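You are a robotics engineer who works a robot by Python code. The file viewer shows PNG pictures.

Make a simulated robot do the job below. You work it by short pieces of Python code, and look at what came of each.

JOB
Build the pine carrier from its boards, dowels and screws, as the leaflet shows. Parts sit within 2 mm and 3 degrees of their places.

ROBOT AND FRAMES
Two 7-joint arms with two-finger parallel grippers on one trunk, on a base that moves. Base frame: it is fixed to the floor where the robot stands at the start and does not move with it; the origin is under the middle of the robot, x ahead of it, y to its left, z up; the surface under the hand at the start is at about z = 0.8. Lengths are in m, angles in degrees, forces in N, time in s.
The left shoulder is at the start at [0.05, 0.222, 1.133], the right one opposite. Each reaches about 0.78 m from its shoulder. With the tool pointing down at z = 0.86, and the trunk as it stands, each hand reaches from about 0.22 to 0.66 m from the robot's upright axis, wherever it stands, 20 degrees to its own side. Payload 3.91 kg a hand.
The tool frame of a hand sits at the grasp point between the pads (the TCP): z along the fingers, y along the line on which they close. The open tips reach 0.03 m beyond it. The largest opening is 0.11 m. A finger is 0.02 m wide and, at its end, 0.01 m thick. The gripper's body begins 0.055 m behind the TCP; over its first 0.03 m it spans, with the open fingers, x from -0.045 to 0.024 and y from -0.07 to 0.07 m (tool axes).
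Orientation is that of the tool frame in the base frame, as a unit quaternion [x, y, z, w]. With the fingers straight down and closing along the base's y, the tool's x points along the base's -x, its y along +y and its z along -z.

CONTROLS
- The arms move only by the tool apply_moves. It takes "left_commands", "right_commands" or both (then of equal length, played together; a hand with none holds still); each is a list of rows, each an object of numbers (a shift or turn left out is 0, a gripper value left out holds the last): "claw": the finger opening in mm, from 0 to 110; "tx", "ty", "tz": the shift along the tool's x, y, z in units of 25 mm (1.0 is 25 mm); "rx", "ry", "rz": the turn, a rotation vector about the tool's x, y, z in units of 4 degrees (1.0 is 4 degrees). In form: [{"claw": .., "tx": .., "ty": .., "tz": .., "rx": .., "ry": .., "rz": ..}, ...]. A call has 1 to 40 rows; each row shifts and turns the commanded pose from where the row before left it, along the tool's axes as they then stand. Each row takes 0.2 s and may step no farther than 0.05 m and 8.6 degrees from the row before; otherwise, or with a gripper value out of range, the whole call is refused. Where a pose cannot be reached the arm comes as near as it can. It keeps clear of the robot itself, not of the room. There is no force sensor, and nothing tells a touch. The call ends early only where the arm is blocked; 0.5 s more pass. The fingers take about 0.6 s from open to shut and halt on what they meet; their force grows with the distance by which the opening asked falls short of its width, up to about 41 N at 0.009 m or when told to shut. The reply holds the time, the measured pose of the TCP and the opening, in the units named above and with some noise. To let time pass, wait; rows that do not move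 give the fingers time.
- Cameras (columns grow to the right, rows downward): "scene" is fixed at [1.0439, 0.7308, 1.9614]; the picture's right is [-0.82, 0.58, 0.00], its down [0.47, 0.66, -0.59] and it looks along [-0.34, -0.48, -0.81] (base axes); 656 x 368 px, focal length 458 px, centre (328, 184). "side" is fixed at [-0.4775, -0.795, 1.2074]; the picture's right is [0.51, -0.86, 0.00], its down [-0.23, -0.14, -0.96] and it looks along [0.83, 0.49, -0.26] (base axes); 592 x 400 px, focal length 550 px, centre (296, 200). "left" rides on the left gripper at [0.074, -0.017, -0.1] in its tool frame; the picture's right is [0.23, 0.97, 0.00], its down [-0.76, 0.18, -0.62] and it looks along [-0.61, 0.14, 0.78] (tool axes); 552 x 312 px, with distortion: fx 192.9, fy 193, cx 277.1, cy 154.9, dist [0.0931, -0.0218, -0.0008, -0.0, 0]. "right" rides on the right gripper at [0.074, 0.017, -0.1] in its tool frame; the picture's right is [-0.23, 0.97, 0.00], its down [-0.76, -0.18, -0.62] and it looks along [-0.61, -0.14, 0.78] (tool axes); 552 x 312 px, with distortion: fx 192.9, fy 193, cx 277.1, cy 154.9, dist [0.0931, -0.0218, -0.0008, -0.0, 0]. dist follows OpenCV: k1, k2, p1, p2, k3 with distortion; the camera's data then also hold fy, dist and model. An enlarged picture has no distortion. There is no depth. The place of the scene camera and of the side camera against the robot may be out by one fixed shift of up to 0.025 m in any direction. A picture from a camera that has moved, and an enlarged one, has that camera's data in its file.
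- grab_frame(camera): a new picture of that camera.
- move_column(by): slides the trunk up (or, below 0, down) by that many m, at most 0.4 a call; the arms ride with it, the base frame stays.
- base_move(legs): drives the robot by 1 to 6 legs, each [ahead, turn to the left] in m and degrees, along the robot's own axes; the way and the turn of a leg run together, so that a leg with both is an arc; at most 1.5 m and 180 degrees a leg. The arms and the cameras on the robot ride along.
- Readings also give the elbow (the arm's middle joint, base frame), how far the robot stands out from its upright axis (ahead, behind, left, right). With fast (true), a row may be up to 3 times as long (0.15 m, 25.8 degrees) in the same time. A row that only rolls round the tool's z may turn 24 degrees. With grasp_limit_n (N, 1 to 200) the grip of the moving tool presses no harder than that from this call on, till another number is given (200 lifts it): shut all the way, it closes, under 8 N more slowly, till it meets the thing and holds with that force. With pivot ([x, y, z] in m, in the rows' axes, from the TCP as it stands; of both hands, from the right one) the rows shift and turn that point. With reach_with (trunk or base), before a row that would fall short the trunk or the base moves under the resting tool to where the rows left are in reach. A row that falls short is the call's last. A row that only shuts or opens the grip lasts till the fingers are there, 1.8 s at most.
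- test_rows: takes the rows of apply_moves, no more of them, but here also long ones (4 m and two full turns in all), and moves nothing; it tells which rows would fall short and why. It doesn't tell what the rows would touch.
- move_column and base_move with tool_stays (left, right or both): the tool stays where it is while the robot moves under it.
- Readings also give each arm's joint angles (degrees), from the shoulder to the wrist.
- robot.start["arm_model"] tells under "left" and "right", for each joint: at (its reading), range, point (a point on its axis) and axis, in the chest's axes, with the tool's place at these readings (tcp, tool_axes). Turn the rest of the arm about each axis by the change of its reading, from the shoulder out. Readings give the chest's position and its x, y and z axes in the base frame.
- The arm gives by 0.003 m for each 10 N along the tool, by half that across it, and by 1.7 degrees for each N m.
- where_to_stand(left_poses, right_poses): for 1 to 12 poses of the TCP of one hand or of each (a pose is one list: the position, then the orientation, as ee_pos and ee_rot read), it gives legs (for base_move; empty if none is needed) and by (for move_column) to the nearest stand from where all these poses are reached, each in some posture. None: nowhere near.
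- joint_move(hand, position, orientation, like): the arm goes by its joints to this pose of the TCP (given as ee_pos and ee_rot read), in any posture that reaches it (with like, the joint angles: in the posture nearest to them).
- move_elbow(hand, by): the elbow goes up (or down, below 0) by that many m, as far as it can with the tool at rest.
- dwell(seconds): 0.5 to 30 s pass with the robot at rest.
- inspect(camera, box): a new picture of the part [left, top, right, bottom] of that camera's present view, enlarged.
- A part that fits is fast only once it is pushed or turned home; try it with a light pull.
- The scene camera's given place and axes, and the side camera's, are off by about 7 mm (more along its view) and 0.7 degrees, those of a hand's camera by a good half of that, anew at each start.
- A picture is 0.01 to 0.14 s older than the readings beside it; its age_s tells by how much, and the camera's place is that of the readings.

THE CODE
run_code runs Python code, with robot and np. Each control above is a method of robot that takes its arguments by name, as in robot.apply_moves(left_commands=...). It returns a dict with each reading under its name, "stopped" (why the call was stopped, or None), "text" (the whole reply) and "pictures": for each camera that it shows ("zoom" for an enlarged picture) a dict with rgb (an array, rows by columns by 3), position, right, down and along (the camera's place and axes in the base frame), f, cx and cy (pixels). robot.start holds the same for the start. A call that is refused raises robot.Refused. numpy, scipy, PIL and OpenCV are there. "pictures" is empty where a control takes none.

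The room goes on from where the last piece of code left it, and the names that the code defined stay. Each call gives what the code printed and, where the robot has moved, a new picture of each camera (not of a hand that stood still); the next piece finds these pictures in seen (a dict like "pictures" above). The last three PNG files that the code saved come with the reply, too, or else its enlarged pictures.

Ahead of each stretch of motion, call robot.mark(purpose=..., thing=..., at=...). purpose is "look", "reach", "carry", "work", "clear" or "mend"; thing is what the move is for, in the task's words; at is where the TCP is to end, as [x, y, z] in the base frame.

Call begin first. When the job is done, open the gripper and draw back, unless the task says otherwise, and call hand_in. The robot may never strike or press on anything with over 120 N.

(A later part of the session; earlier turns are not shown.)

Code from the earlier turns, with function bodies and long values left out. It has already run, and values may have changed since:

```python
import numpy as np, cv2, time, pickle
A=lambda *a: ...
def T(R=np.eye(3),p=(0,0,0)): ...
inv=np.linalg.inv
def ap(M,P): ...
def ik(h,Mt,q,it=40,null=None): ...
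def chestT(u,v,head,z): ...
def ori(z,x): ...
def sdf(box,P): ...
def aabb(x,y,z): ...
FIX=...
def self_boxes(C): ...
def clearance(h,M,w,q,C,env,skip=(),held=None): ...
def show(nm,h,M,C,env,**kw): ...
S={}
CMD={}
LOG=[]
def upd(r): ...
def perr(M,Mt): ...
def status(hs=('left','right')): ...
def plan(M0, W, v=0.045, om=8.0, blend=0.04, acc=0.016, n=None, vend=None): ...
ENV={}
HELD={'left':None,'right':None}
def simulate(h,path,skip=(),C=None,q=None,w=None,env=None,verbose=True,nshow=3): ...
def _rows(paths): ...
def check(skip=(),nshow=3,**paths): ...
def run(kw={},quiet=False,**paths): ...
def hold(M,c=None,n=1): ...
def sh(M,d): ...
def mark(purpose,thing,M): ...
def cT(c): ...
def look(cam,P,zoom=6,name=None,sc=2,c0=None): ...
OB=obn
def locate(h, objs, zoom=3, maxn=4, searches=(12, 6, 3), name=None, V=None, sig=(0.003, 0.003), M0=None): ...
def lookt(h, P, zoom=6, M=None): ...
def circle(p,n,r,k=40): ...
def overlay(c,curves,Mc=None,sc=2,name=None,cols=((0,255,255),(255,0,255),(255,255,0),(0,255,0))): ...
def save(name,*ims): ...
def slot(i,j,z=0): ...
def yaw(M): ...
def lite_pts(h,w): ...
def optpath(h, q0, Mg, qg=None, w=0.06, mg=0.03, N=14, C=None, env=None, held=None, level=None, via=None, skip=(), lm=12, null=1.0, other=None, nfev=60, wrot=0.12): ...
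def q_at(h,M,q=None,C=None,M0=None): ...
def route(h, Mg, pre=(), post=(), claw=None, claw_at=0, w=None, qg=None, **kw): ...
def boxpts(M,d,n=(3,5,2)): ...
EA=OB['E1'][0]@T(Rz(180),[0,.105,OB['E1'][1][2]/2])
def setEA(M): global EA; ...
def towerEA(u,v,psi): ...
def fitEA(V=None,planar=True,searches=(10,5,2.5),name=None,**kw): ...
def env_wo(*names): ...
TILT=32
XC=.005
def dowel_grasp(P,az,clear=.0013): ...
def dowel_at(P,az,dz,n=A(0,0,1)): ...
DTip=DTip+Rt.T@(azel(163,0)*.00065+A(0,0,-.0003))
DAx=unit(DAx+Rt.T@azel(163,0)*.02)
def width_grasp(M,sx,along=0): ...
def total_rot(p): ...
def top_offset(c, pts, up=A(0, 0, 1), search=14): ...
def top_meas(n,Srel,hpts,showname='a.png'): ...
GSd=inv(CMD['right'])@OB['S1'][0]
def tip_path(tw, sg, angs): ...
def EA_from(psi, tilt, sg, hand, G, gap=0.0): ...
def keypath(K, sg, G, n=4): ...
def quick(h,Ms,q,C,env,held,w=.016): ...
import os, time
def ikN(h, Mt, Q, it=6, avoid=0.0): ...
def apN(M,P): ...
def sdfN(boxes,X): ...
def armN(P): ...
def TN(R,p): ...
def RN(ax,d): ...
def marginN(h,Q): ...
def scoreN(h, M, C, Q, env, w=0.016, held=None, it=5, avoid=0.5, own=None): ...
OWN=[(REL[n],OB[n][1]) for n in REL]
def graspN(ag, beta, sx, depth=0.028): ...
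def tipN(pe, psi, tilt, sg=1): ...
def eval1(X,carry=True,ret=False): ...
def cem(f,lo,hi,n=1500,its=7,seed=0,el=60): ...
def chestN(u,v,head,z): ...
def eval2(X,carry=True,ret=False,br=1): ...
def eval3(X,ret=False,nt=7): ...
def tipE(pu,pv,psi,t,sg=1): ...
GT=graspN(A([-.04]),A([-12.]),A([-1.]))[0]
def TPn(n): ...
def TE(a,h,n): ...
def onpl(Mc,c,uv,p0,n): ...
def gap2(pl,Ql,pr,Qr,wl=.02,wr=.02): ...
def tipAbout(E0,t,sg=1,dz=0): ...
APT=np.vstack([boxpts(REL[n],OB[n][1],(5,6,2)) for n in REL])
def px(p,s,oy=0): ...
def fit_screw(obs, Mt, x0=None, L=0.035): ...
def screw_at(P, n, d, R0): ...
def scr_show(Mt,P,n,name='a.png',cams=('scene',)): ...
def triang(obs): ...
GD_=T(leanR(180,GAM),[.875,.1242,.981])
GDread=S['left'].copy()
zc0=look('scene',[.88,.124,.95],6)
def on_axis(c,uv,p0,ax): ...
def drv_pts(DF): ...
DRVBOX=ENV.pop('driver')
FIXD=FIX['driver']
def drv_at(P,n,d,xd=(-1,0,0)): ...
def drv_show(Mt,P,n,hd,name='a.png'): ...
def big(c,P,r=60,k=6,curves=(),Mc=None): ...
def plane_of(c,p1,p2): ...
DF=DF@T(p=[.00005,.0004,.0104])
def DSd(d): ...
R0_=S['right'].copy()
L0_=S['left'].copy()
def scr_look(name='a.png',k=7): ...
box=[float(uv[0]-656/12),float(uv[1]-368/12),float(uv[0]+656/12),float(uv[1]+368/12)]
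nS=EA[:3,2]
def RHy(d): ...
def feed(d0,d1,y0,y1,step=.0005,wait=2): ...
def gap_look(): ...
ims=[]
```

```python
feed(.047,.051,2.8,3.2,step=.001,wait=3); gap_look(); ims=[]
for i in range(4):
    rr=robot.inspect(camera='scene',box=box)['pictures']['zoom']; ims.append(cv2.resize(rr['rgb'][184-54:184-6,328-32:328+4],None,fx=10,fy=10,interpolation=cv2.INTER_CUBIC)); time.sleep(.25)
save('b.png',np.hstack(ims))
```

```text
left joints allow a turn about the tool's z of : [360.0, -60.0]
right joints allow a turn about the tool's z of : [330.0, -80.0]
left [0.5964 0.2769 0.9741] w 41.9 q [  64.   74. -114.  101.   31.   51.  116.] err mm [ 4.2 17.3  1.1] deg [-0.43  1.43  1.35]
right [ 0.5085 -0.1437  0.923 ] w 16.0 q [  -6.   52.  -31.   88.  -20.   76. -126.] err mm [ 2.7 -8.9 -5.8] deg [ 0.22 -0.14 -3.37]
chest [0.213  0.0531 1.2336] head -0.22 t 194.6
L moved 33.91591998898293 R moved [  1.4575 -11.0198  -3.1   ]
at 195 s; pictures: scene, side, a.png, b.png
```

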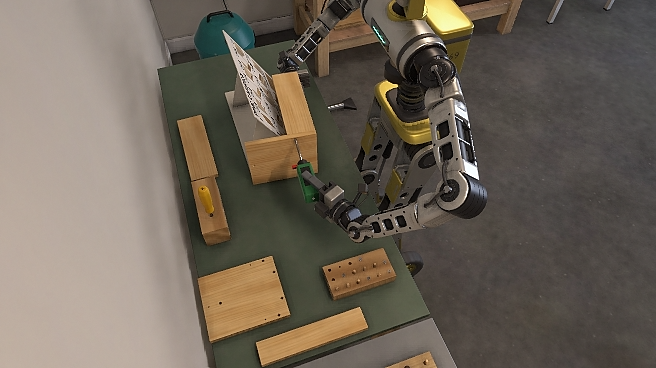

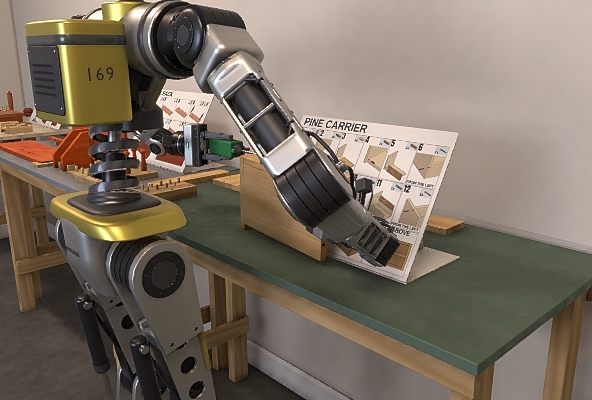

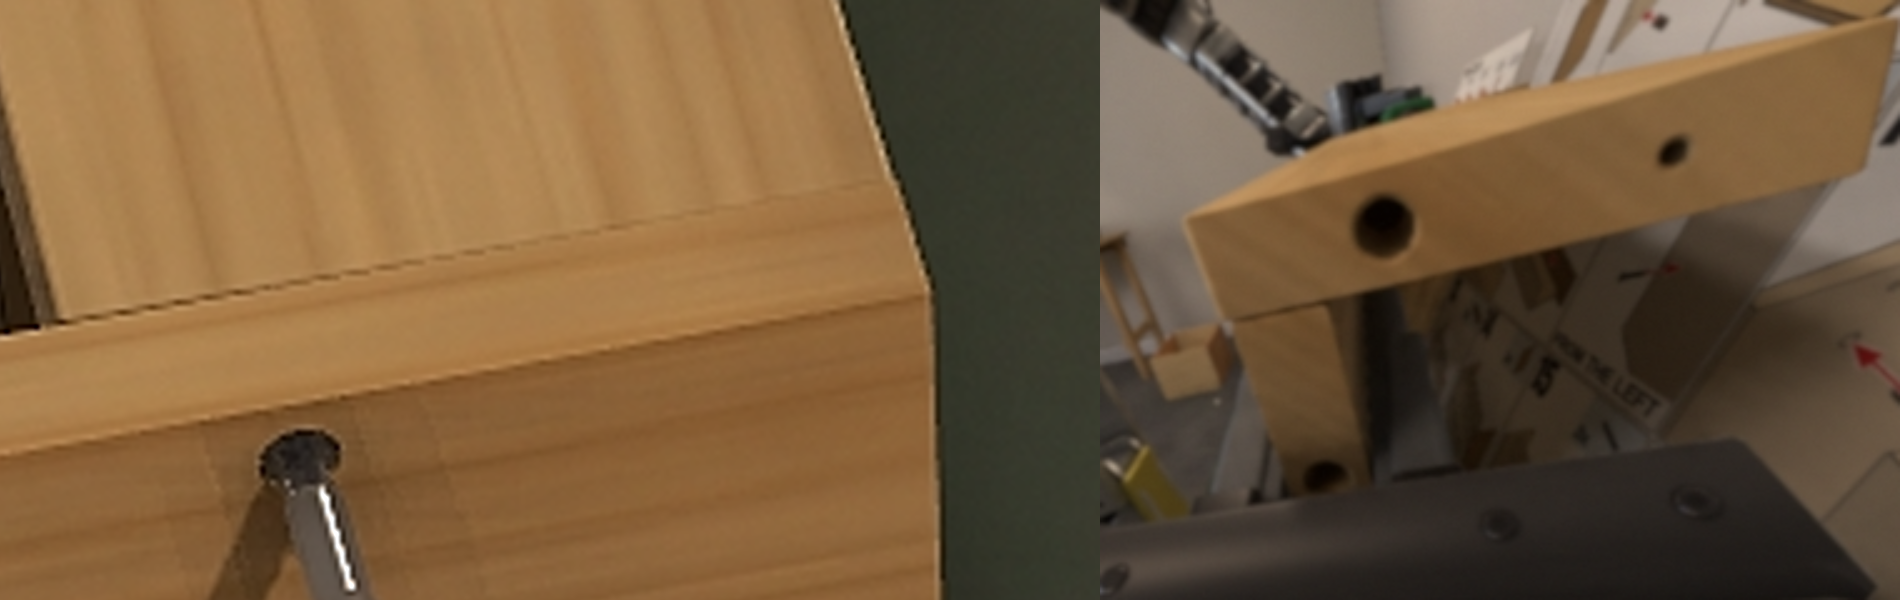

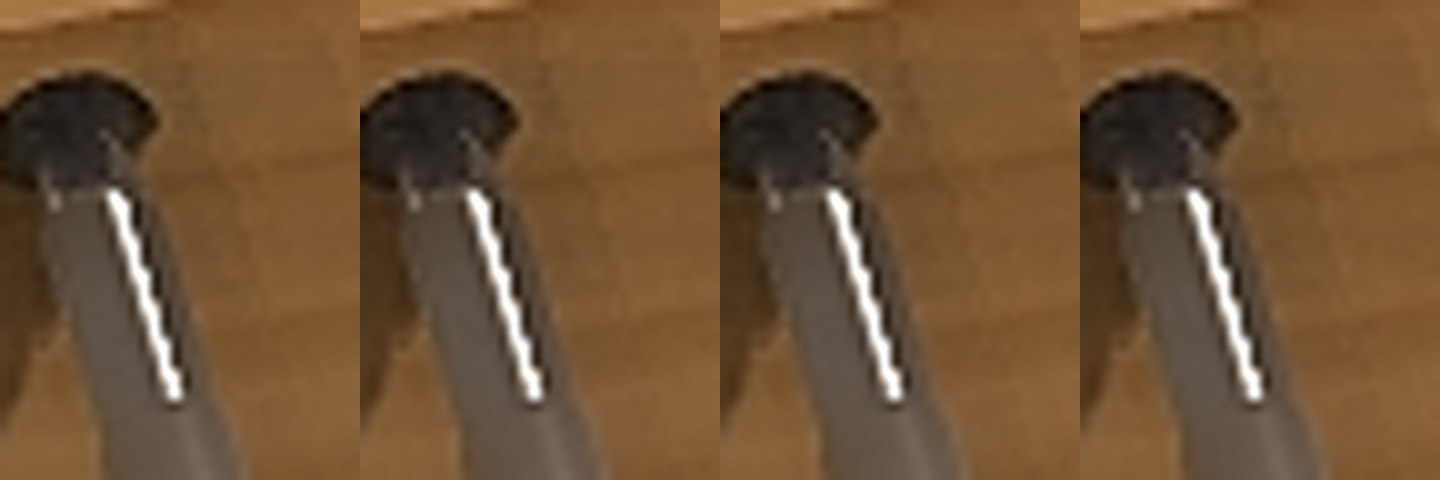

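```python
f=np.linspace(0,1,8)[1:]
pl=[(DSd(.051-.028*k),None) for k in f]; pr=[(RHy(3.2*(1-k)),None) for k in f]
DU2=sh(GD_,[-.0005,.0005,.08]); P1=sh(DU2,[-.085,.035,.012]); DB=DSd(-.02)
ENV.pop('scr',None)
Wl=optpath('left',q_at('left',DB),P1,[102,28,-107,88,75,-64,68],w=.042,mg=.035,lm=30)
pl2=plan(DSd(.023),[DB]+Wl+[sh(DU2,[0,0,.004]),DU2],blend=.015,acc=.008,vend=.006)
Q,L=simulate('left',pl2,nshow=6); print([np.degrees(q).round() for q in Q[::3]]); check(left=pl+pl2,right=pr); 
assert [l for l in L if l[2] not in ('E1','S1','holder')][0][0]>.015
mark('carry','driver',DU2)
r=run(left=pl+pl2,right=pr)
fitEA(planar=False,searches=(12,6,2.5))
zc=look('scene',ap(EA,[-.085,.05,-.0156]),6); i1=big(zc,ap(EA,[-.085,.05,-.0156]),90,5)[0]
D=CMD['left']@DF; z=lookt('left',ap(D,[0,0,-.03]),3,CMD['left']); save('a.png',np.hstack([i1[150:774],overlay(z,[ap(D,[[0,0,-s] for s in (.02,.04,.06)])],sc=2)[:624]]))
```

```text
optpath left costs [0.017] len 0.31 q end [ 103.   27. -107.   87.   76.  -66.   66.]
left 21 rows; ik err 0.0 mm; limit margin (32, 2, 20); q end [  97.    9. -107.   53.   85.  -62.   48.] clear [(5, 'held', 'E1', 0), (15, 'held', 'holder', 20), (21, 'held', 'S1', 0), (26, 'held', 'yellow', 16), (52, 'held', 'F', 0), (62, 'body', 'pins', 2)]
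[array([  65.,   75., -114.,   98.,   28.,   55.,  119.]), array([  66.,   74., -112.,   92.,   31.,   53.,  117.]), array([  67.,   68., -101.,   99.,   45.,   18.,   97.]), array([  81.,   56., -101.,  103.,   50.,  -19.,   91.]), array([  97.,   42., -108.,   99.,   67.,  -44.,   78.]), array([ 104.,   25., -110.,   86.,   78.,  -64.,   66.]), array([  99.,   12., -108.,   60.,   84.,  -62.,   52.])]
left 28 rows; ik err 0.0 mm; limit margin (32, 2, 27); q end [  97.    9. -107.   53.   85.  -62.   48.] clear [(-8, 'held', 'E1', 1), (-8, 'held', 'S1', 0), (15, 'held', 'holder', 27)]
right 7 rows; ik err 0.0 mm; limit margin (39, 6, 0); q end [  -6.   52.  -31.   91.  -21.   73. -126.] clear [(-3, 'tip', 'F', 0), (11, 'body', 'sheet', 0), (18, 'tip', 'S1', 0)]
arm gap (0.313, 'cam', 'tip', 22)
test_rows: every row is in reach 
left joints allow a turn about the tool's z of : [220.0, -120.0]
right joints allow a turn about the tool's z of : [330.0, -80.0]
left [0.8762 0.1268 1.0636] w 41.9 q [  99.    9. -111.   53.   88.  -60.   49.] err mm [1.7 2.1 2.6] deg [-0.51 -0.23  0.39]
right [ 0.5067 -0.1327  0.9274] w 15.9 q [  -6.   52.  -31.   92.  -21.   72. -126.] err mm [ 1.   2.1 -1.4] deg [-0.38  0.01  0.09]
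chest [0.2145 0.0522 1.231 ] head -0.22 t 201.4
fit ['E1', 'F', 'S1'] moved mm [-0.86  0.73 -0.28] deg [ 0.33 -0.11 -0.33] n 89 sd [0.1 0.2 0.1 1.  1.7 1.6]
   med px 0.10, share within 1 px 0.99
   End A centre [0.625  0.0947 0.8901] a [ 0.     0.014 -1.   ] n [-0.095 -0.995 -0.014] psi -91.52
at 201 s; pictures: scene, right, left, side
```

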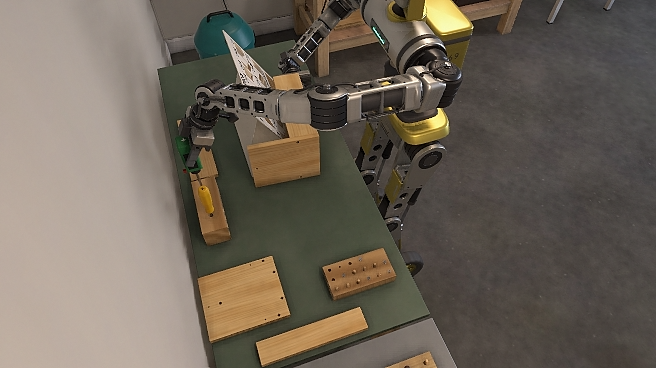

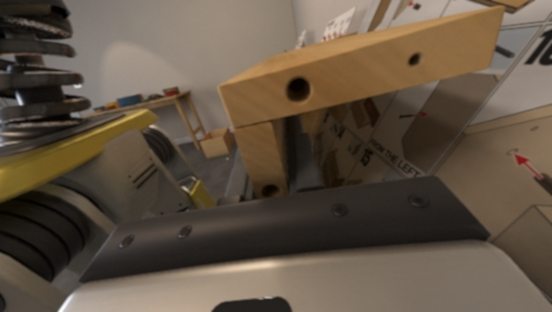

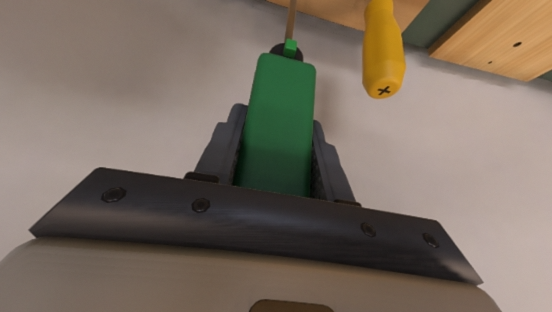

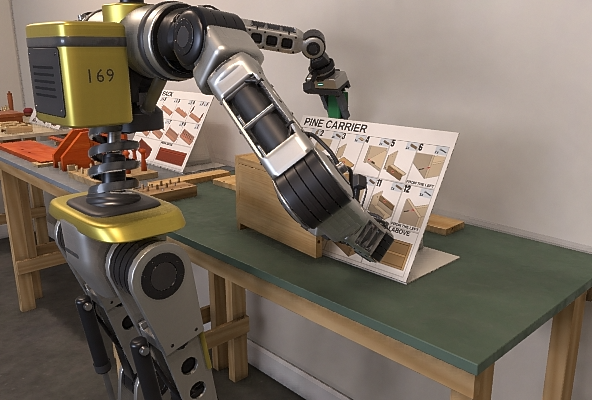

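```python
zc=look('scene',ap(EA,[-.085,.05,-.0156]),6); i1=big(zc,ap(EA,[-.085,.05,-.0156]),90,5)[0]
print('by readings, tip now minus tip at pick',((S['left']@DF)[:3,3]-(GDread@DF)[:3,3])*1e3)
zd=look('scene',[.88,.124,.93],6); ax=[[.8798,.1245,z_] for z_ in (.869,.9,.92,.94,.96)]; i2,f2=big(zd,[.88,.124,.93],75,6,[A(ax)])
save('c.png',np.hstack([i1,i2]))
```

```text
by readings, tip now minus tip at pick [ 2.9423 -0.7301 82.2932]
at 201 s; pictures: c.png
```

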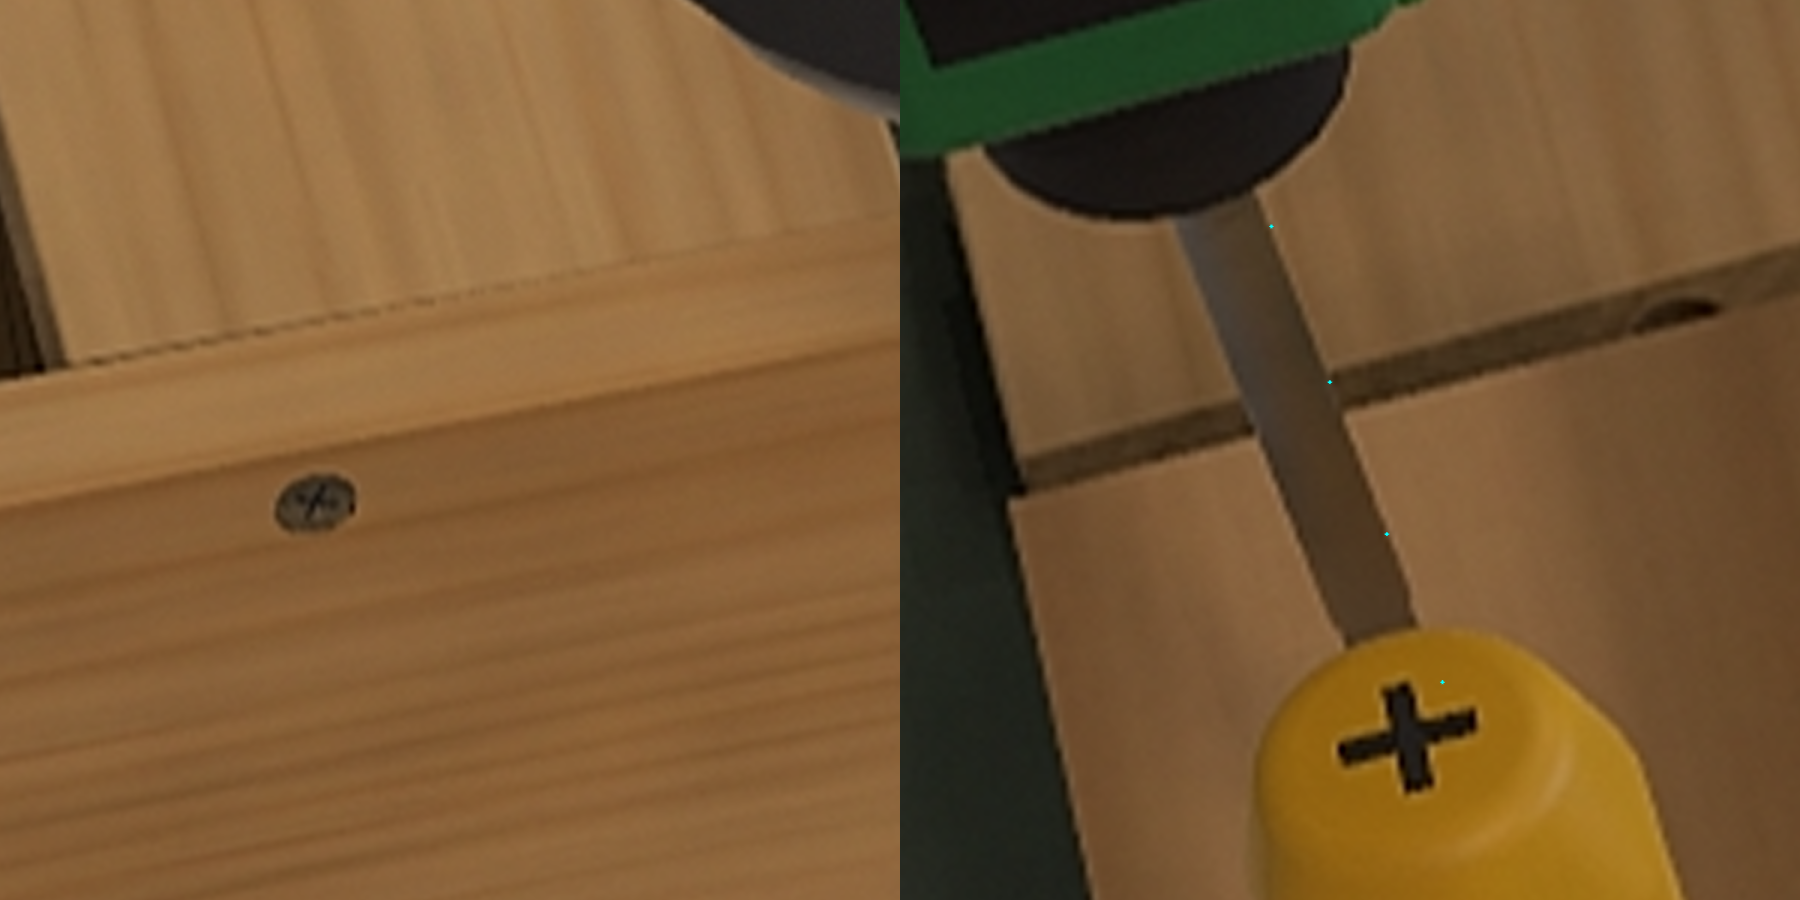

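```python
for nm,uvs in (('at lift',[(345,213),(322,149)]),('now',[f2((1380-900,630)),f2((1220-900,215))])):
    print(nm,[(onpl(cT(zd),zd,[uv],[0,.1245,0],[0,1,0])[0]).round(4) for uv in uvs])
save('c.png',np.zeros((10,10,3),np.uint8))
```

```text
at lift [array([0.8777, 0.1245, 0.9074]), array([0.8773, 0.1245, 0.9576])]
now [array([0.8829, 0.1245, 0.9085]), array([0.8831, 0.1245, 0.9628])]
at 201 s; pictures: c.png
```

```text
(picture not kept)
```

```python
C0=CMD['left'].copy(); H1=sh(C0,[-.0035,.0005,-.008]); H2=sh(C0,[-.0035,.0005,-.0815])
mark('carry','driver',H2)
r=run(left=plan(C0,[H1,H2],blend=.003,acc=.005,v=.02,vend=.005)); print('by readings, tip now minus tip at pick',((S['left']@DF)[:3,3]-(GDread@DF)[:3,3])*1e3)
zd=look('scene',[.88,.124,.95],6); save('c.png',np.hstack([zc0['rgb'],zd['rgb']]))
```

```text
left joints allow a turn about the tool's z of : [220.0, -120.0]
left [0.8713 0.1267 0.9811] w 41.9 q [  91.    8. -114.   52.   83.  -52.   52.] err mm [0.3 1.5 1.6] deg [-0.58 -0.38 -0.23]
chest [0.2131 0.0501 1.2334] head -0.22 t 203.3
by readings, tip now minus tip at pick [-1.5427 -1.1368 -0.1906]
at 203 s; pictures: scene, left, side, c.png
```

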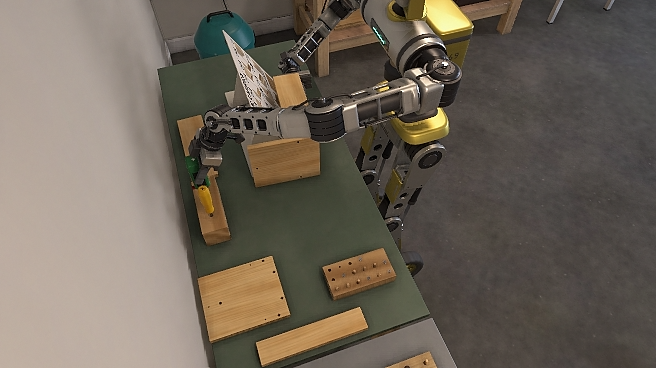

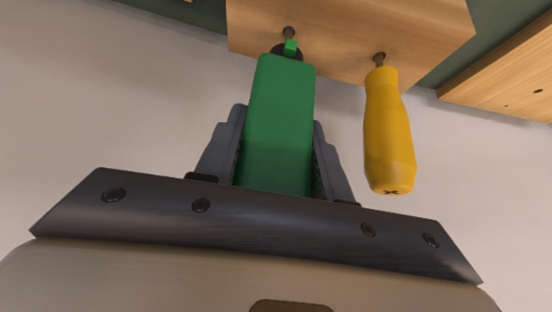

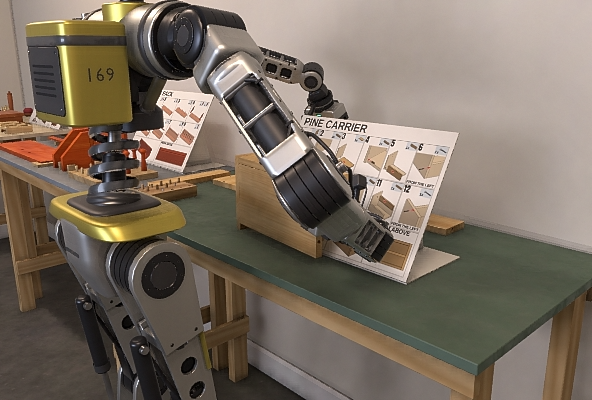

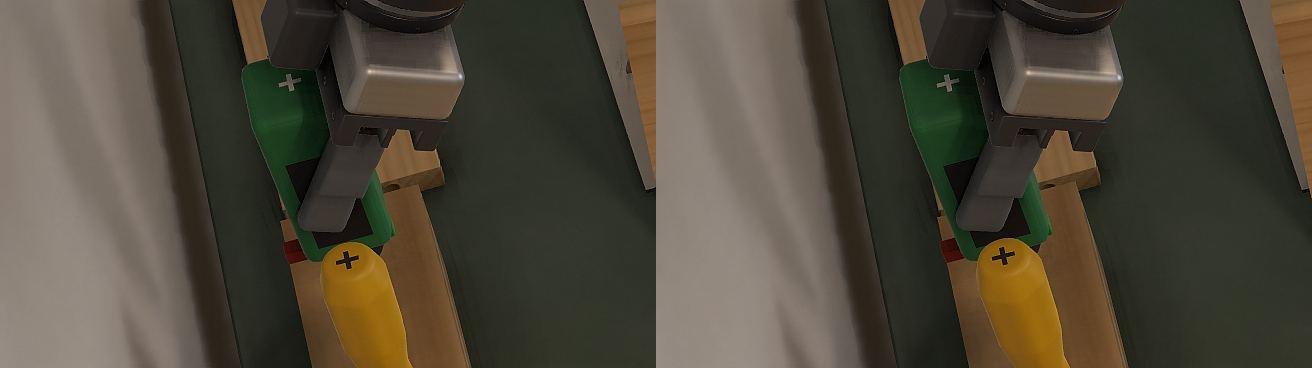

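```python
print(DTip,DAx,TILT,XC,GSd,sep='\n'); print(OB['S2'][0])
ENV['driver']=DRVBOX; FIX['driver']=FIXD
envF=env_wo('E1','F','S1'); envF['bench']=aabb((.398,.957),(-.586,1.8),(.70,.7998))
def towerN(u,v,psi): R=RN([0,0,1],psi+180); return TN(R,np.c_[u,v,0*u+.8154]-R@A(0,.105,0))
def multiN(h,M,C,seeds,env,E=None,own=None,w=.016,hand_own=False,it=14):
    best=np.full(len(M),-9.); Qb=np.zeros((len(M),7)); Db=np.zeros(len(M))
    for s in seeds:
        Q,d,mg=scoreN(h,M,C,np.tile(np.radians(s),(len(M),1)),env,w=w,it=it,avoid=.8,own=None if E is None else (E,own)); mg=np.minimum(mg,(100-np.degrees(Q[:,1])))
        sc=np.minimum(d,mg/600); k=sc>best; best[k]=sc[k]; Qb[k]=Q[k]; Db[k]=d[k]
    if hand_own:
        hp,hr=lite_pts(h,w); best=np.minimum(best,(sdfN(own,apN(inv(E)@M,hp))-hr).min(1)+.012)
    return best,Qb
def dowelN(P,az,dz):
    return np.array([dowel_at(p,a,dz) for p,a in zip(P,az)])
envH={k:v for k,v in envF.items() if k not in ('bench',)}
rng=np.random.default_rng(0); N=1500
for bu,hd in ((.213,0),(.213,20),(.28,0),(.26,12)):
    X=rng.uniform([.52,.15,-10,-25],[.74,.32,75,25],(N,4)); u,v,psi,da=X.T; E=towerN(u,v,psi); C=chestN(bu,.052,0*u+hd,1.235)
    s0=sdfN(list(envH.values()),apN(E,APT)).min(1); k=s0>.02; X,E,C,s0=X[k],E[k],C[k],s0[k]; u,v,psi,da=X.T
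    s1,Q1=multiN('right',E@GT,C,[[90,0,-90,80,-85,80,50]],envF,E,OWN)
    P=apN(E,A([[.082,.028,0]]))[:,0]; s2,Q2=multiN('left',dowelN(P,psi+225+da,-.01),C,[[40,30,-60,100,30,-50,60],[0,20,-30,110,-20,-60,100]],envH,E,OWN,w=.008,hand_own=True)
    s3,Q3=multiN('right',E@T(ori([-1,0,0],[0,0,-1]),[.082+.0244,.042,.16]),C,[[5,16,-65,112,-61,-34,70],[20,50,-60,110,-10,40,20]],envF,E,OWN,w=.085)
    sc=np.minimum(np.minimum(s2,s3),s1); sc2=np.minimum(s2,s3)
    for nm,s_ in (('all',sc),('no R set-down',sc2)):
        for i in np.argsort(-s_)[:2]: print(bu,hd,nm,X[i].round(3),(A(s0[i],s1[i],s2[i],s3[i])*1e3).round(),np.degrees(Q2[i]).round(),np.degrees(Q3[i]).round())
save('c.png',np.zeros((10,10,3),np.uint8))
```

```text
[0.0164 0.0002 0.0463]
[0.5463 0.0038 0.8376]
32
0.005
[[ 0.0015  0.9993  0.0371  0.0007]
 [ 1.     -0.0015 -0.001  -0.0032]
 [-0.0009  0.0371 -0.9993  0.0254]
 [ 0.      0.      0.      1.    ]]
[[ 0.9999 -0.0165  0.      0.8773]
 [ 0.0165  0.9999  0.     -0.1198]
 [ 0.      0.      1.      0.8076]
 [ 0.      0.      0.      1.    ]]
0.213 0 all [  0.676   0.204  65.639 -11.715] [ 21.   1. -20.  13.] [  10.  -21.  -22.   86.  -48. -115.  110.] [ 23.  30. -67. 109. -40.  -1.  72.]
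0.213 0 all [  0.654   0.224  70.925 -18.583] [ 47. -22. -18.  19.] [   5.  -21.  -22.   92.  -51. -115.  106.] [ 25.  29. -70. 108. -39.   2.  72.]
0.213 0 no R set-down [  0.659   0.3    29.914 -13.838] [  21. -417.   14.   11.] [  -9.   13.  -19.  121.  -24. -102.   76.] [ 12. -14. -81.  81. -74. -52.  81.]
0.213 0 no R set-down [0.71  0.192 5.444 7.596] [  21. -347.   17.    7.] [   5.    2.  -23.  105.  -29. -101.   74.] [ 17. -19. -77.  72. -77. -73.  85.]
0.213 20 all [ 0.688  0.186 -1.125  2.17 ] [22. 27. 17. 18.] [ 17.   3. -46.  96. -17. -95.  69.] [ 16. -12. -68.  80. -80. -91.  83.]
0.213 20 all [ 0.709  0.196  0.011 16.238] [33. 17. 17. 18.] [ 23.  -3. -45.  85. -19. -99.  81.] [ 19. -12. -67.  77. -77. -89.  84.]
0.213 20 no R set-down [0.718 0.198 4.235 9.175] [28. 16. 18. 24.] [ 23.  -2. -46.  85. -18. -98.  80.] [ 16.  -9. -66.  83. -78. -83.  83.]
0.213 20 no R set-down [0.702 0.206 4.654 4.259] [36. 16. 18. 21.] [ 18.  -0. -43.  92. -20. -97.  73.] [ 16. -10. -68.  82. -79. -84.  83.]
0.28 0 all [  0.621   0.208  65.167 -16.478] [ 24. -10. -26.  34.] [ -19.  -21.  -31.  110.  -61. -112.  104.] [  6.  32. -73. 123. -56. -12.  71.]
0.28 0 all [  0.698   0.227  70.337 -16.813] [ 24. -25. -26.  -9.] [  -0.  -22.  -22.   97.  -54. -115.  105.] [ 23.  30. -72. 112. -41.  -1.  72.]
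0.28 0 no R set-down [  0.567   0.29   68.975 -13.134] [  34. -262.  -13.    8.] [ -30.  -16.  -24.  124.  -58. -109.  102.] [ 10.  20. -85. 117. -53. -19.  64.]
0.28 0 no R set-down [  0.568   0.291  69.369 -15.326] [  34. -261.  -13.   11.] [ -30.  -16.  -24.  124.  -58. -109.  101.] [ 11.  20. -85. 117. -53. -19.  64.]
0.26 12 all [ 0.702  0.187 -1.278  3.834] [24.  7. 18.  2.] [  5.   7. -38. 109. -23. -98.  69.] [ 12. -18. -75.  75. -83. -89.  84.]
0.26 12 all [  0.648   0.253  45.57  -23.92 ] [55. -4. -5. -3.] [   3.   12.  -51.  116.  -24. -115.   96.] [ -3.  12. -69. 113. -74. -38.  72.]
0.26 12 no R set-down [ 0.714  0.212  2.498 -9.505] [  37. -107.   15.    6.] [  9.  19. -43. 112. -10. -94.  69.] [ 15. -19. -75.  73. -80. -86.  85.]
0.26 12 no R set-down [0.718 0.227 4.713 8.413] [  20. -185.   18.    6.] [   6.    4.  -32.  105.  -26. -100.   71.] [ 16. -20. -75.  72. -79. -84.  85.]
at 203 s; pictures: c.png
```

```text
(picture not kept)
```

```python
def evalS2(X,ret=False):
    u,v,psi,da,hd,ng=X.T; E=towerN(u,v,psi); C=chestN(.213,.052,hd,1.235)
    s0=sdfN(list(envH.values()),apN(E,APT)).min(1)
    s1,Q1=multiN('right',E@GT,C,[[90,0,-90,80,-85,80,90]],envF,E,OWN,it=12)
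    P=apN(E,A([[.082,.028,0]]))[:,0]; s2,Q2=multiN('left',dowelN(P,psi+225+da,-.01),C,[[18,0,-43,92,-20,-97,73]],envH,E,OWN,w=.008,hand_own=True,it=10)
    s3,Q3=multiN('right',E@TN(np.tile(ori([-1,0,0],[0,0,-1]),(len(u),1,1)),np.c_[0*u+.1064,0*u+.042,ng]),C,[[16,-10,-68,82,-79,-84,83]],envF,E,OWN,w=.085,it=10)
    sc=np.minimum(np.minimum(np.minimum(s2+.004,s3),s1),s0+.003)
    return (A([s0,s1,s2,s3]).T*1e3,np.degrees([Q1[0],Q2[0],Q3[0]])) if ret else sc
for hd in (20,26):
    x,s=cem(evalS2,[.6,.15,-15,-20,hd,.16],[.74,.27,35,20,hd,.16],n=300,its=5,el=30); a_,q_=evalS2(x[None],True); print(x.round(3),a_.round(),q_.round(),sep='\n')
    C=chestT(.213,.052,hd,1.235)
    for sx in (1,-1):
        for al in (0,.02): show('S2 pick sx %d al %.2f'%(sx,al),'right',width_grasp(OB['S2'][0],sx,al),C,env_wo('S2'),w=.104,k=2)
    show('dowel pick','left',dowel_grasp(slot(0,0),180),C,env_wo('pins'),w=.013,k=2)
save('c.png',np.zeros((10,10,3),np.uint8))
```

```text
[ 0.686  0.191  4.728  8.896 20.     0.16 ]
[[21. 27. 18. 28.]]
[[  94.   -7.  -96.   50.  -95.   84.   73.]
 [  15.   -3.  -43.   93.  -25. -100.   76.]
 [  18.   -6.  -74.   87.  -75.  -91.   82.]]
S2 pick sx 1 al 0.00 right 
    -0.003 [  75.   26. -127.   23.  -53.   61.  -79.] (-0.003, 'fore', 'sheet') elbow [ 0.62 -0.16  1.15]
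    -0.004 [  74.   26. -124.   23.  124.  -62.  101.] (-0.0041, 'fore', 'sheet') elbow [ 0.62 -0.16  1.15]
S2 pick sx 1 al 0.02 right 
    -0.005 [  74.   23. -125.   21.  125.  -62.  103.] (-0.005, 'fore', 'sheet') elbow [ 0.62 -0.15  1.15]
    -0.006 [  73.   24. -120.   21.  120.  -63.  103.] (-0.0066, 'fore', 'sheet') elbow [ 0.62 -0.15  1.14]
S2 pick sx -1 al 0.00 right 
    -0.002 [  75.   25. -131.   23.  -49.   61.  100.] (-0.0018, 'fore', 'sheet') elbow [ 0.62 -0.16  1.15]
    -0.002 [  75.   25. -131.   23.  -49.   61.  101.] (-0.0021, 'fore', 'sheet') elbow [ 0.62 -0.16  1.15]
S2 pick sx -1 al 0.02 right 
    -0.003 [  75.   23. -132.   21.  -48.   61.  102.] (-0.0029, 'fore', 'sheet') elbow [ 0.62 -0.14  1.15]
    -0.004 [  75.   23. -129.   21.  -51.   61.  102.] (-0.0038, 'fore', 'sheet') elbow [ 0.62 -0.14  1.15]
dowel pick left 
    0.051 [ 36.  54. -53.  87.  57. -47.   9.] (0.0643, 'cam', 'block') elbow [0.22 0.54 1.09]
    0.051 [ 33.  52. -49.  87.  56. -49.   7.] (0.0643, 'cam', 'block') elbow [0.22 0.53 1.08]
[ 0.657  0.234 14.398  8.896 26.     0.16 ]
[[29. 31. 18. 24.]]
[[  94.   -4.  -96.   58.  -95.   84.   74.]
 [  12.   -5.  -44.   94.  -29. -102.   79.]
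 [  14.   -3.  -74.   93.  -77.  -88.   81.]]
S2 pick sx 1 al 0.00 right 
    0.020 [  79.   39. -130.   40.  -56.   55.  -72.] (0.0197, 'fore', 'sheet') elbow [ 0.64 -0.18  1.18]
    0.016 [  77.   41. -123.   40.  117.  -57.  109.] (0.0153, 'fore', 'sheet') elbow [ 0.64 -0.19  1.17]
S2 pick sx 1 al 0.02 right 
    0.022 [  80.   37. -132.   40.  126.  -55.  110.] (0.0214, 'fore', 'sheet') elbow [ 0.65 -0.17  1.18]
    0.019 [  79.   38. -128.   40.  -59.   56.  -69.] (0.0185, 'fore', 'sheet') elbow [ 0.64 -0.17  1.18]
S2 pick sx -1 al 0.00 right 
    0.021 [  80.   39. -132.   40.  -54.   54.  107.] (0.0212, 'fore', 'sheet') elbow [ 0.64 -0.18  1.18]
    0.021 [  80.   39. -132.   40.  -54.   54.  107.] (0.0211, 'fore', 'sheet') elbow [ 0.64 -0.18  1.18]
S2 pick sx -1 al 0.02 right 
    0.022 [  80.   37. -133.   40.  -53.   54.  109.] (0.0219, 'fore', 'sheet') elbow [ 0.65 -0.17  1.18]
    0.021 [  80.   37. -132.   40.  -54.   55.  110.] (0.0211, 'fore', 'sheet') elbow [ 0.64 -0.17  1.18]
dowel pick left 
    0.051 [ 39.  43. -51.  81.  55. -52.   2.] (0.0643, 'cam', 'block') elbow [0.21 0.51 1.07]
    0.051 [ 41.  44. -55.  81.  56. -50.   4.] (0.0643, 'cam', 'block') elbow [0.22 0.52 1.07]
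at 203 s; pictures: c.png
```

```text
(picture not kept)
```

```python
print({k:v for k,v in LOG[-1].items() if 'stand' in k or 'out' in k or 'base' in k})
for hd,fw in ((32,0),(38,0),(26,.04),(32,.04)):
    bu,bv=.213+fw*np.cos(np.radians(hd)),.052+fw*np.sin(np.radians(hd)); C=chestT(bu,bv,hd,1.235); print('=====',hd,fw)
    for q3 in (-100,-115,-130):
        q=np.radians([85,40,q3,50,-60,55,-70]); Mt=inv(C)@width_grasp(OB['S2'][0],1,.01)
        for it in range(8): q[2]=np.radians(q3); q,e=ik('right',Mt,q)
        print(np.degrees(q).round(),clearance('right',C@Mt,.104,q,C,env_wo('S2','bench'))[:2])
    print('pelvis-bench',sdf(FIX['bench'],boxpts(*self_boxes(C)['pelvis'],(3,5,4))).min().round(3),sdf(FIX['bench'],boxpts(*self_boxes(C)['thigh'],(3,5,8))).min().round(3))
    show('dowel pick','left',dowel_grasp(slot(0,0),180),C,env_wo('pins'),w=.013,k=1)
for hd in (33,):
    x,s=cem(evalS2,[.6,.15,-15,-20,hd,.16],[.74,.31,40,20,hd,.16],n=300,its=5,el=30); a_,q_=evalS2(x[None],True); print(x.round(3),a_.round(),q_.round(),sep='\n')
save('c.png',np.zeros((10,10,3),np.uint8))
```

```text
{"left joints allow a turn about the tool's z of": [220.0, -120.0], 'stands out': [0.682, 0.293, 0.32, 0.521]}
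===== 32 0
[  68.   54. -100.   50.  -82.   61.  -63.] [(0.0103, 'fore', 'sheet'), (0.0375, 'body', 'wall')]
[  75.   52. -115.   50.  -72.   56.  -64.] [(0.0218, 'fore', 'sheet'), (0.0375, 'body', 'wall')]
[  81.   50. -130.   50.  -60.   52.  -67.] [(0.0327, 'fore', 'sheet'), (0.0375, 'body', 'wall')]
pelvis-bench 0.055 0.01
dowel pick left 
    0.051 [ 58.  39. -78.  74.  65. -43.   6.] (0.0643, 'cam', 'block') elbow [0.22 0.52 1.11]
===== 38 0
[  66.   64. -100.   57.  -81.   58.  -61.] [(0.0202, 'fore', 'sheet'), (0.0375, 'body', 'wall')]
[  75.   63. -115.   57.  -73.   54.  -62.] [(0.0308, 'fore', 'sheet'), (0.0375, 'body', 'wall')]
[  82.   61. -130.   57.  -64.   50.  -64.] [(0.0375, 'body', 'wall'), (0.0414, 'fore', 'sheet')]
pelvis-bench 0.044 0.0
dowel pick left 
    0.051 [ 59.  29. -78.  67.  67. -44.  -0.] (0.0643, 'cam', 'block') elbow [0.22 0.5  1.1 ]
===== 26 0.04
[  69.   52. -100.   58.  -87.   61.  -58.] [(0.0141, 'fore', 'sheet'), (0.0375, 'body', 'wall')]
[  77.   51. -115.   58.  -78.   56.  -59.] [(0.0279, 'fore', 'sheet'), (0.0375, 'body', 'wall')]
[  84.   48. -130.   59.  -67.   50.  -61.] [(0.0375, 'body', 'wall'), (0.0413, 'fore', 'sheet')]
pelvis-bench 0.032 -0.003
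dowel pick left 
    0.051 [ 36.  50. -55.  92.  53. -50.  10.] (0.0643, 'cam', 'block') elbow [0.22 0.54 1.08]
===== 32 0.04
[  67.   63. -100.   65.  -86.   58.  -57.] [(0.0229, 'fore', 'sheet'), (0.0375, 'body', 'wall')]
[  76.   61. -115.   65.  -79.   54.  -58.] [(0.0352, 'fore', 'sheet'), (0.0375, 'body', 'wall')]
[  84.   59. -130.   65.  -70.   49.  -59.] [(0.0375, 'body', 'wall'), (0.0477, 'fore', 'sheet')]
pelvis-bench 0.021 -0.006
dowel pick left 
    0.051 [ 41.  41. -57.  86.  52. -52.   6.] (0.0643, 'cam', 'block') elbow [0.21 0.53 1.06]
[ 0.649  0.285 18.901  8.896 33.     0.16 ]
[[27. 31. 18. 32.]]
[[  94.   -4.  -96.   53.  -95.   84.   72.]
 [  16.   -5.  -45.   90.  -25. -101.   79.]
 [  16.   -4.  -73.   90.  -75.  -88.   82.]]
at 203 s; pictures: c.png
```

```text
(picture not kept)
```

```python
c=dict(robot.grab_frame(camera='side')['pictures']['side']); c['cam']='side'; C=S['C']
cv=[ap(C,[[x_,y_,z_-C[2,3]] for z_ in (.8,.7,.6) for x_ in np.arange(-.1,.21,.05)]) for y_ in (-.17,)]+[A([[.398,v_,z_] for v_ in np.arange(-.3,.2,.02) for z_ in (.8,.77)])]
im=overlay(c,cv,sc=3); cs=dict(robot.grab_frame(camera='scene')['pictures']['scene']); cs['cam']='scene'
im2=overlay(cs,[ap(C,[[x_,.17,z_-C[2,3]] for z_ in (.8,.7,.6) for x_ in np.arange(-.1,.21,.05)])],sc=4)
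save('c.png',np.hstack([im[500:1200,100:1000],im2[300:1000,1300:2000]]))
```

```text
at 203 s; pictures: c.png
```

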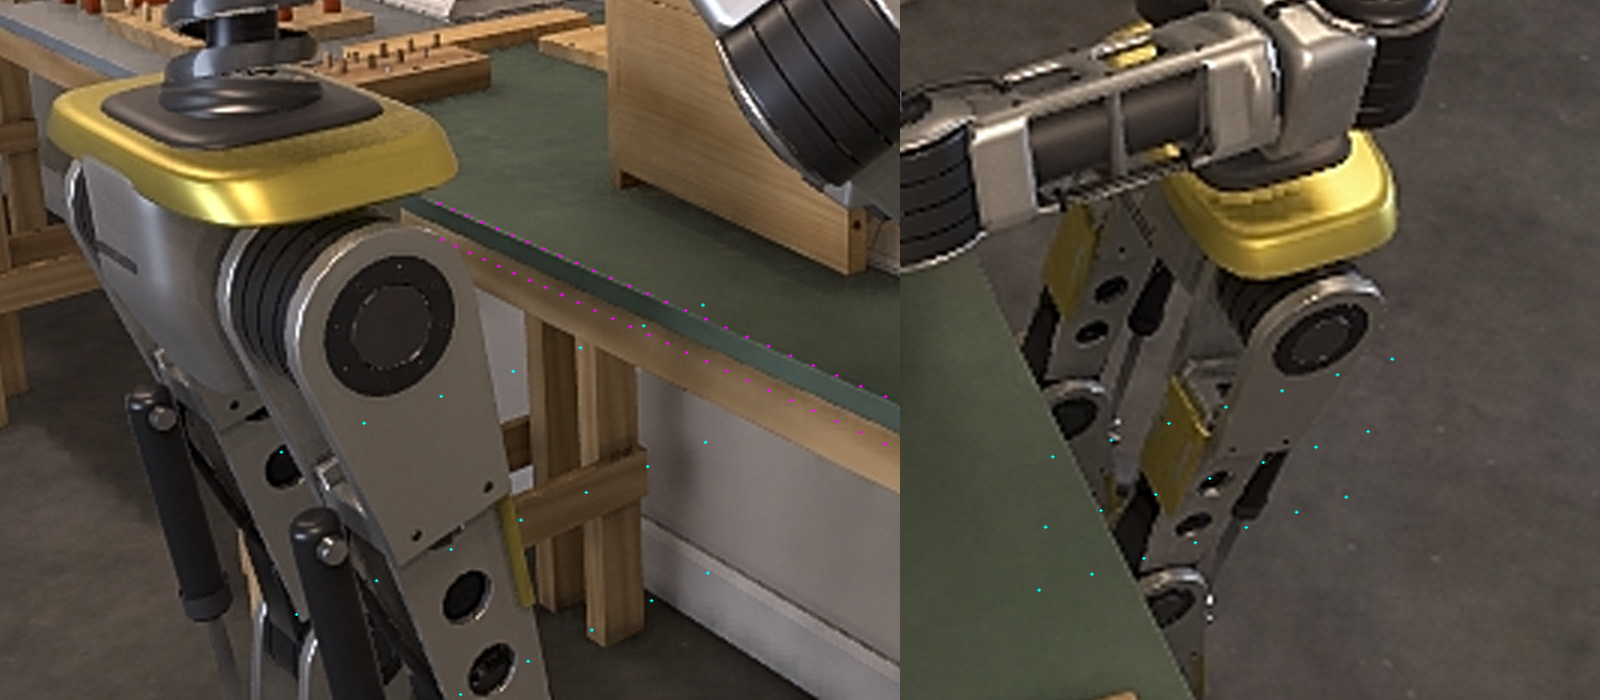

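```python
HELD['left']=None
DS=slot(0,0); GDW=dowel_grasp(DS,180); PDW=sh(GDW,[0,0,.028])
L0=CMD['left'].copy(); L1=L0@T(p=[0,0,-.09])
WL=route('left',PDW,pre=[L1],claw=13,claw_at=4,qg=[50,60,-65,100,60,-45,20],w=.062,other={})
pL=hold(L0,62)+plan(L0,WL,blend=.02,acc=.012,vend=.01)
E90=EA.copy(); tilt=np.degrees(np.arccos(E90[2,2])); print('tilt',tilt)
GTn=inv(E90)@CMD['right']; print(perr(GTn,GT)); HELD['right']=ap(inv(GTn),APT)
pR=plan(CMD['right'],[tipAbout(E90,-t)@GTn for t in np.linspace(0,tilt,31)[1:]],blend=0,v=.028,om=5.5,acc=.006,vend=.004)
for k in (6,9,12):
    pr=hold(CMD['right'],None,k)+pR; QL,_=simulate('left',pL,env=envF,verbose=k==6); QR,_=simulate('right',pr,env=envF,skip=(('held','bench'),),verbose=k==6); print(k,gap2(pL,QL,pr,QR))
print([np.degrees(q).round() for q in QR[12::3]])
save('c.png',np.zeros((10,10,3),np.uint8))
```

```text
optpath left costs [0.03] len 0.50 q end [  99.   92. -135.  105.   58.  -26.   33.]
tilt 90.82304202259829
(array([-2.0152,  0.0191, -0.7746]), array([-0.3734, -0.8233,  0.0538]))
left 18 rows; ik err 0.0 mm; limit margin (12, 3, 17); q end [  99.   92. -135.  105.   58.  -26.   33.] clear [(10, 'tip', 'driver', 0), (14, 'tip', 'pins', 17), (17, 'finger', 'yellow', 0)]
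right 28 rows; ik err 0.0 mm; limit margin (7, 2, 27); q end [ 84. -16. -83.  79. -99.  87.   9.] clear [(14, 'held', 'sheet', 0), (16, 'held', 'plate', 0), (34, 'body', 'gusset', 0)]
6 (0.043, 'cam', 'held', 0)
9 (0.043, 'cam', 'held', 0)
12 (0.043, 'cam', 'held', 0)
[array([  -7.,   53.,  -31.,   94.,  -21.,   71., -125.]), array([  -6.,   62.,  -30.,  111.,  -25.,   54., -115.]), array([ 18.,  69., -46., 130., -50.,  33., -78.]), array([ 52.,  56., -65., 136., -95.,  42., -16.]), array([  68.,   30.,  -71.,  128., -106.,   65.,    9.]), array([  79.,    6.,  -77.,  108., -104.,   78.,   15.]), array([  83.,  -10.,  -81.,   89., -100.,   85.,   12.]), array([ 84., -16., -83.,  79., -99.,  87.,   9.])]
at 203 s; pictures: c.png
```

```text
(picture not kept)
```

```python
WL=route('left',PDW,pre=[L1],claw=13,claw_at=4,qg=[55,65,-75,100,60,-40,20],w=.062,other={},lm=40)
pL=hold(L0,62)+plan(L0,WL,blend=.02,acc=.012,vend=.01); pr=hold(CMD['right'],None,8)+pR
QL,L=simulate('left',pL,env=envF); QR,_=simulate('right',pr,env=envF,skip=(('held','bench'),),verbose=False); g=gap2(pL,QL,pr,QR); print(g); assert g[0]>.03 and L[0][0]>.008
R_,n_=_rows(dict(left=pL,right=pr)); t=robot.test_rows(**R_)['text']; print(n_,t); assert 'every row' in t
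mark('reach','dowel (left hand), frame upright (right hand)',PDW)
r=run(left=pL,right=pr)
setEA(towerEA(*ap(CMD['right']@inv(GTn),[0,.105,0])[:2],yaw(CMD['right']@inv(GTn))-180)); fitEA(name='b.png',searches=(16,8,3))
Ml=locate('left',['B','E2','H'],sig=(.005,.005),searches=(25,10,4)); print(perr(Ml,PDW))
zd=look('scene',[.88,.124,.95],6); z=lookt('left',DS+[0,0,.01],5,Ml); save('c.png',np.hstack([zd['rgb'][:312],overlay(z,[circle(DS+[0,0,.0148],[0,0,1],.004,16)],sc=1)[:312]]))
```

```text
optpath left costs [0.037] len 0.51 q end [  70.   92. -107.  105.   58.  -25.   34.]
left 19 rows; ik err 0.0 mm; limit margin (31, 2, 0); q end [  77.   92. -114.  105.   58.  -25.   34.] clear [(10, 'tip', 'driver', 0), (14, 'tip', 'pins', 18), (17, 'finger', 'yellow', 0)]
(0.043, 'cam', 'held', 0)
30 every row is in reach
left joints allow a turn about the tool's z of : [200.0, -140.0]
right joints allow a turn about the tool's z of : [170.0, -180.0]
left [0.6026 0.5243 0.8905] w 12.8 q [  68.   91. -106.  104.   58.  -24.   35.] err mm [ 2.2  2.6 -0.1] deg [-0.42 -0.17  0.26]
right [0.5415 0.2539 1.0548] w 15.9 q [  82.  -16.  -81.   81. -102.   88.   10.] err mm [-1.3  1.8 -0.5] deg [ 0.92 -0.48  0.06]
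chest [0.2138 0.0523 1.2334] head -0.22 t 210.0
fit ['E1', 'F', 'S1'] moved mm [-0.8   0.78  0.  ] deg [-0.    0.   -0.16] n 240 sd [0.1 0.1 0.  0.  0.  0.6]
   med px 0.31, share within 1 px 0.83
   End A centre [0.6342 0.2018 0.8154] a [-0.098 -0.995  0.   ] n [0. 0. 1.] psi 84.39
locate left seen-read mm [-0.09 -3.47  0.44] deg [0.04 0.03 0.17] n 388 med 0.32 sd [0.06 0.04 0.06 0.34 0.49 0.35]
(array([ 2.081 , -0.9086,  0.3828]), array([-0.3862, -0.1398,  0.4219]))
at 210 s; pictures: scene, right, left, side, b.png, c.png
```

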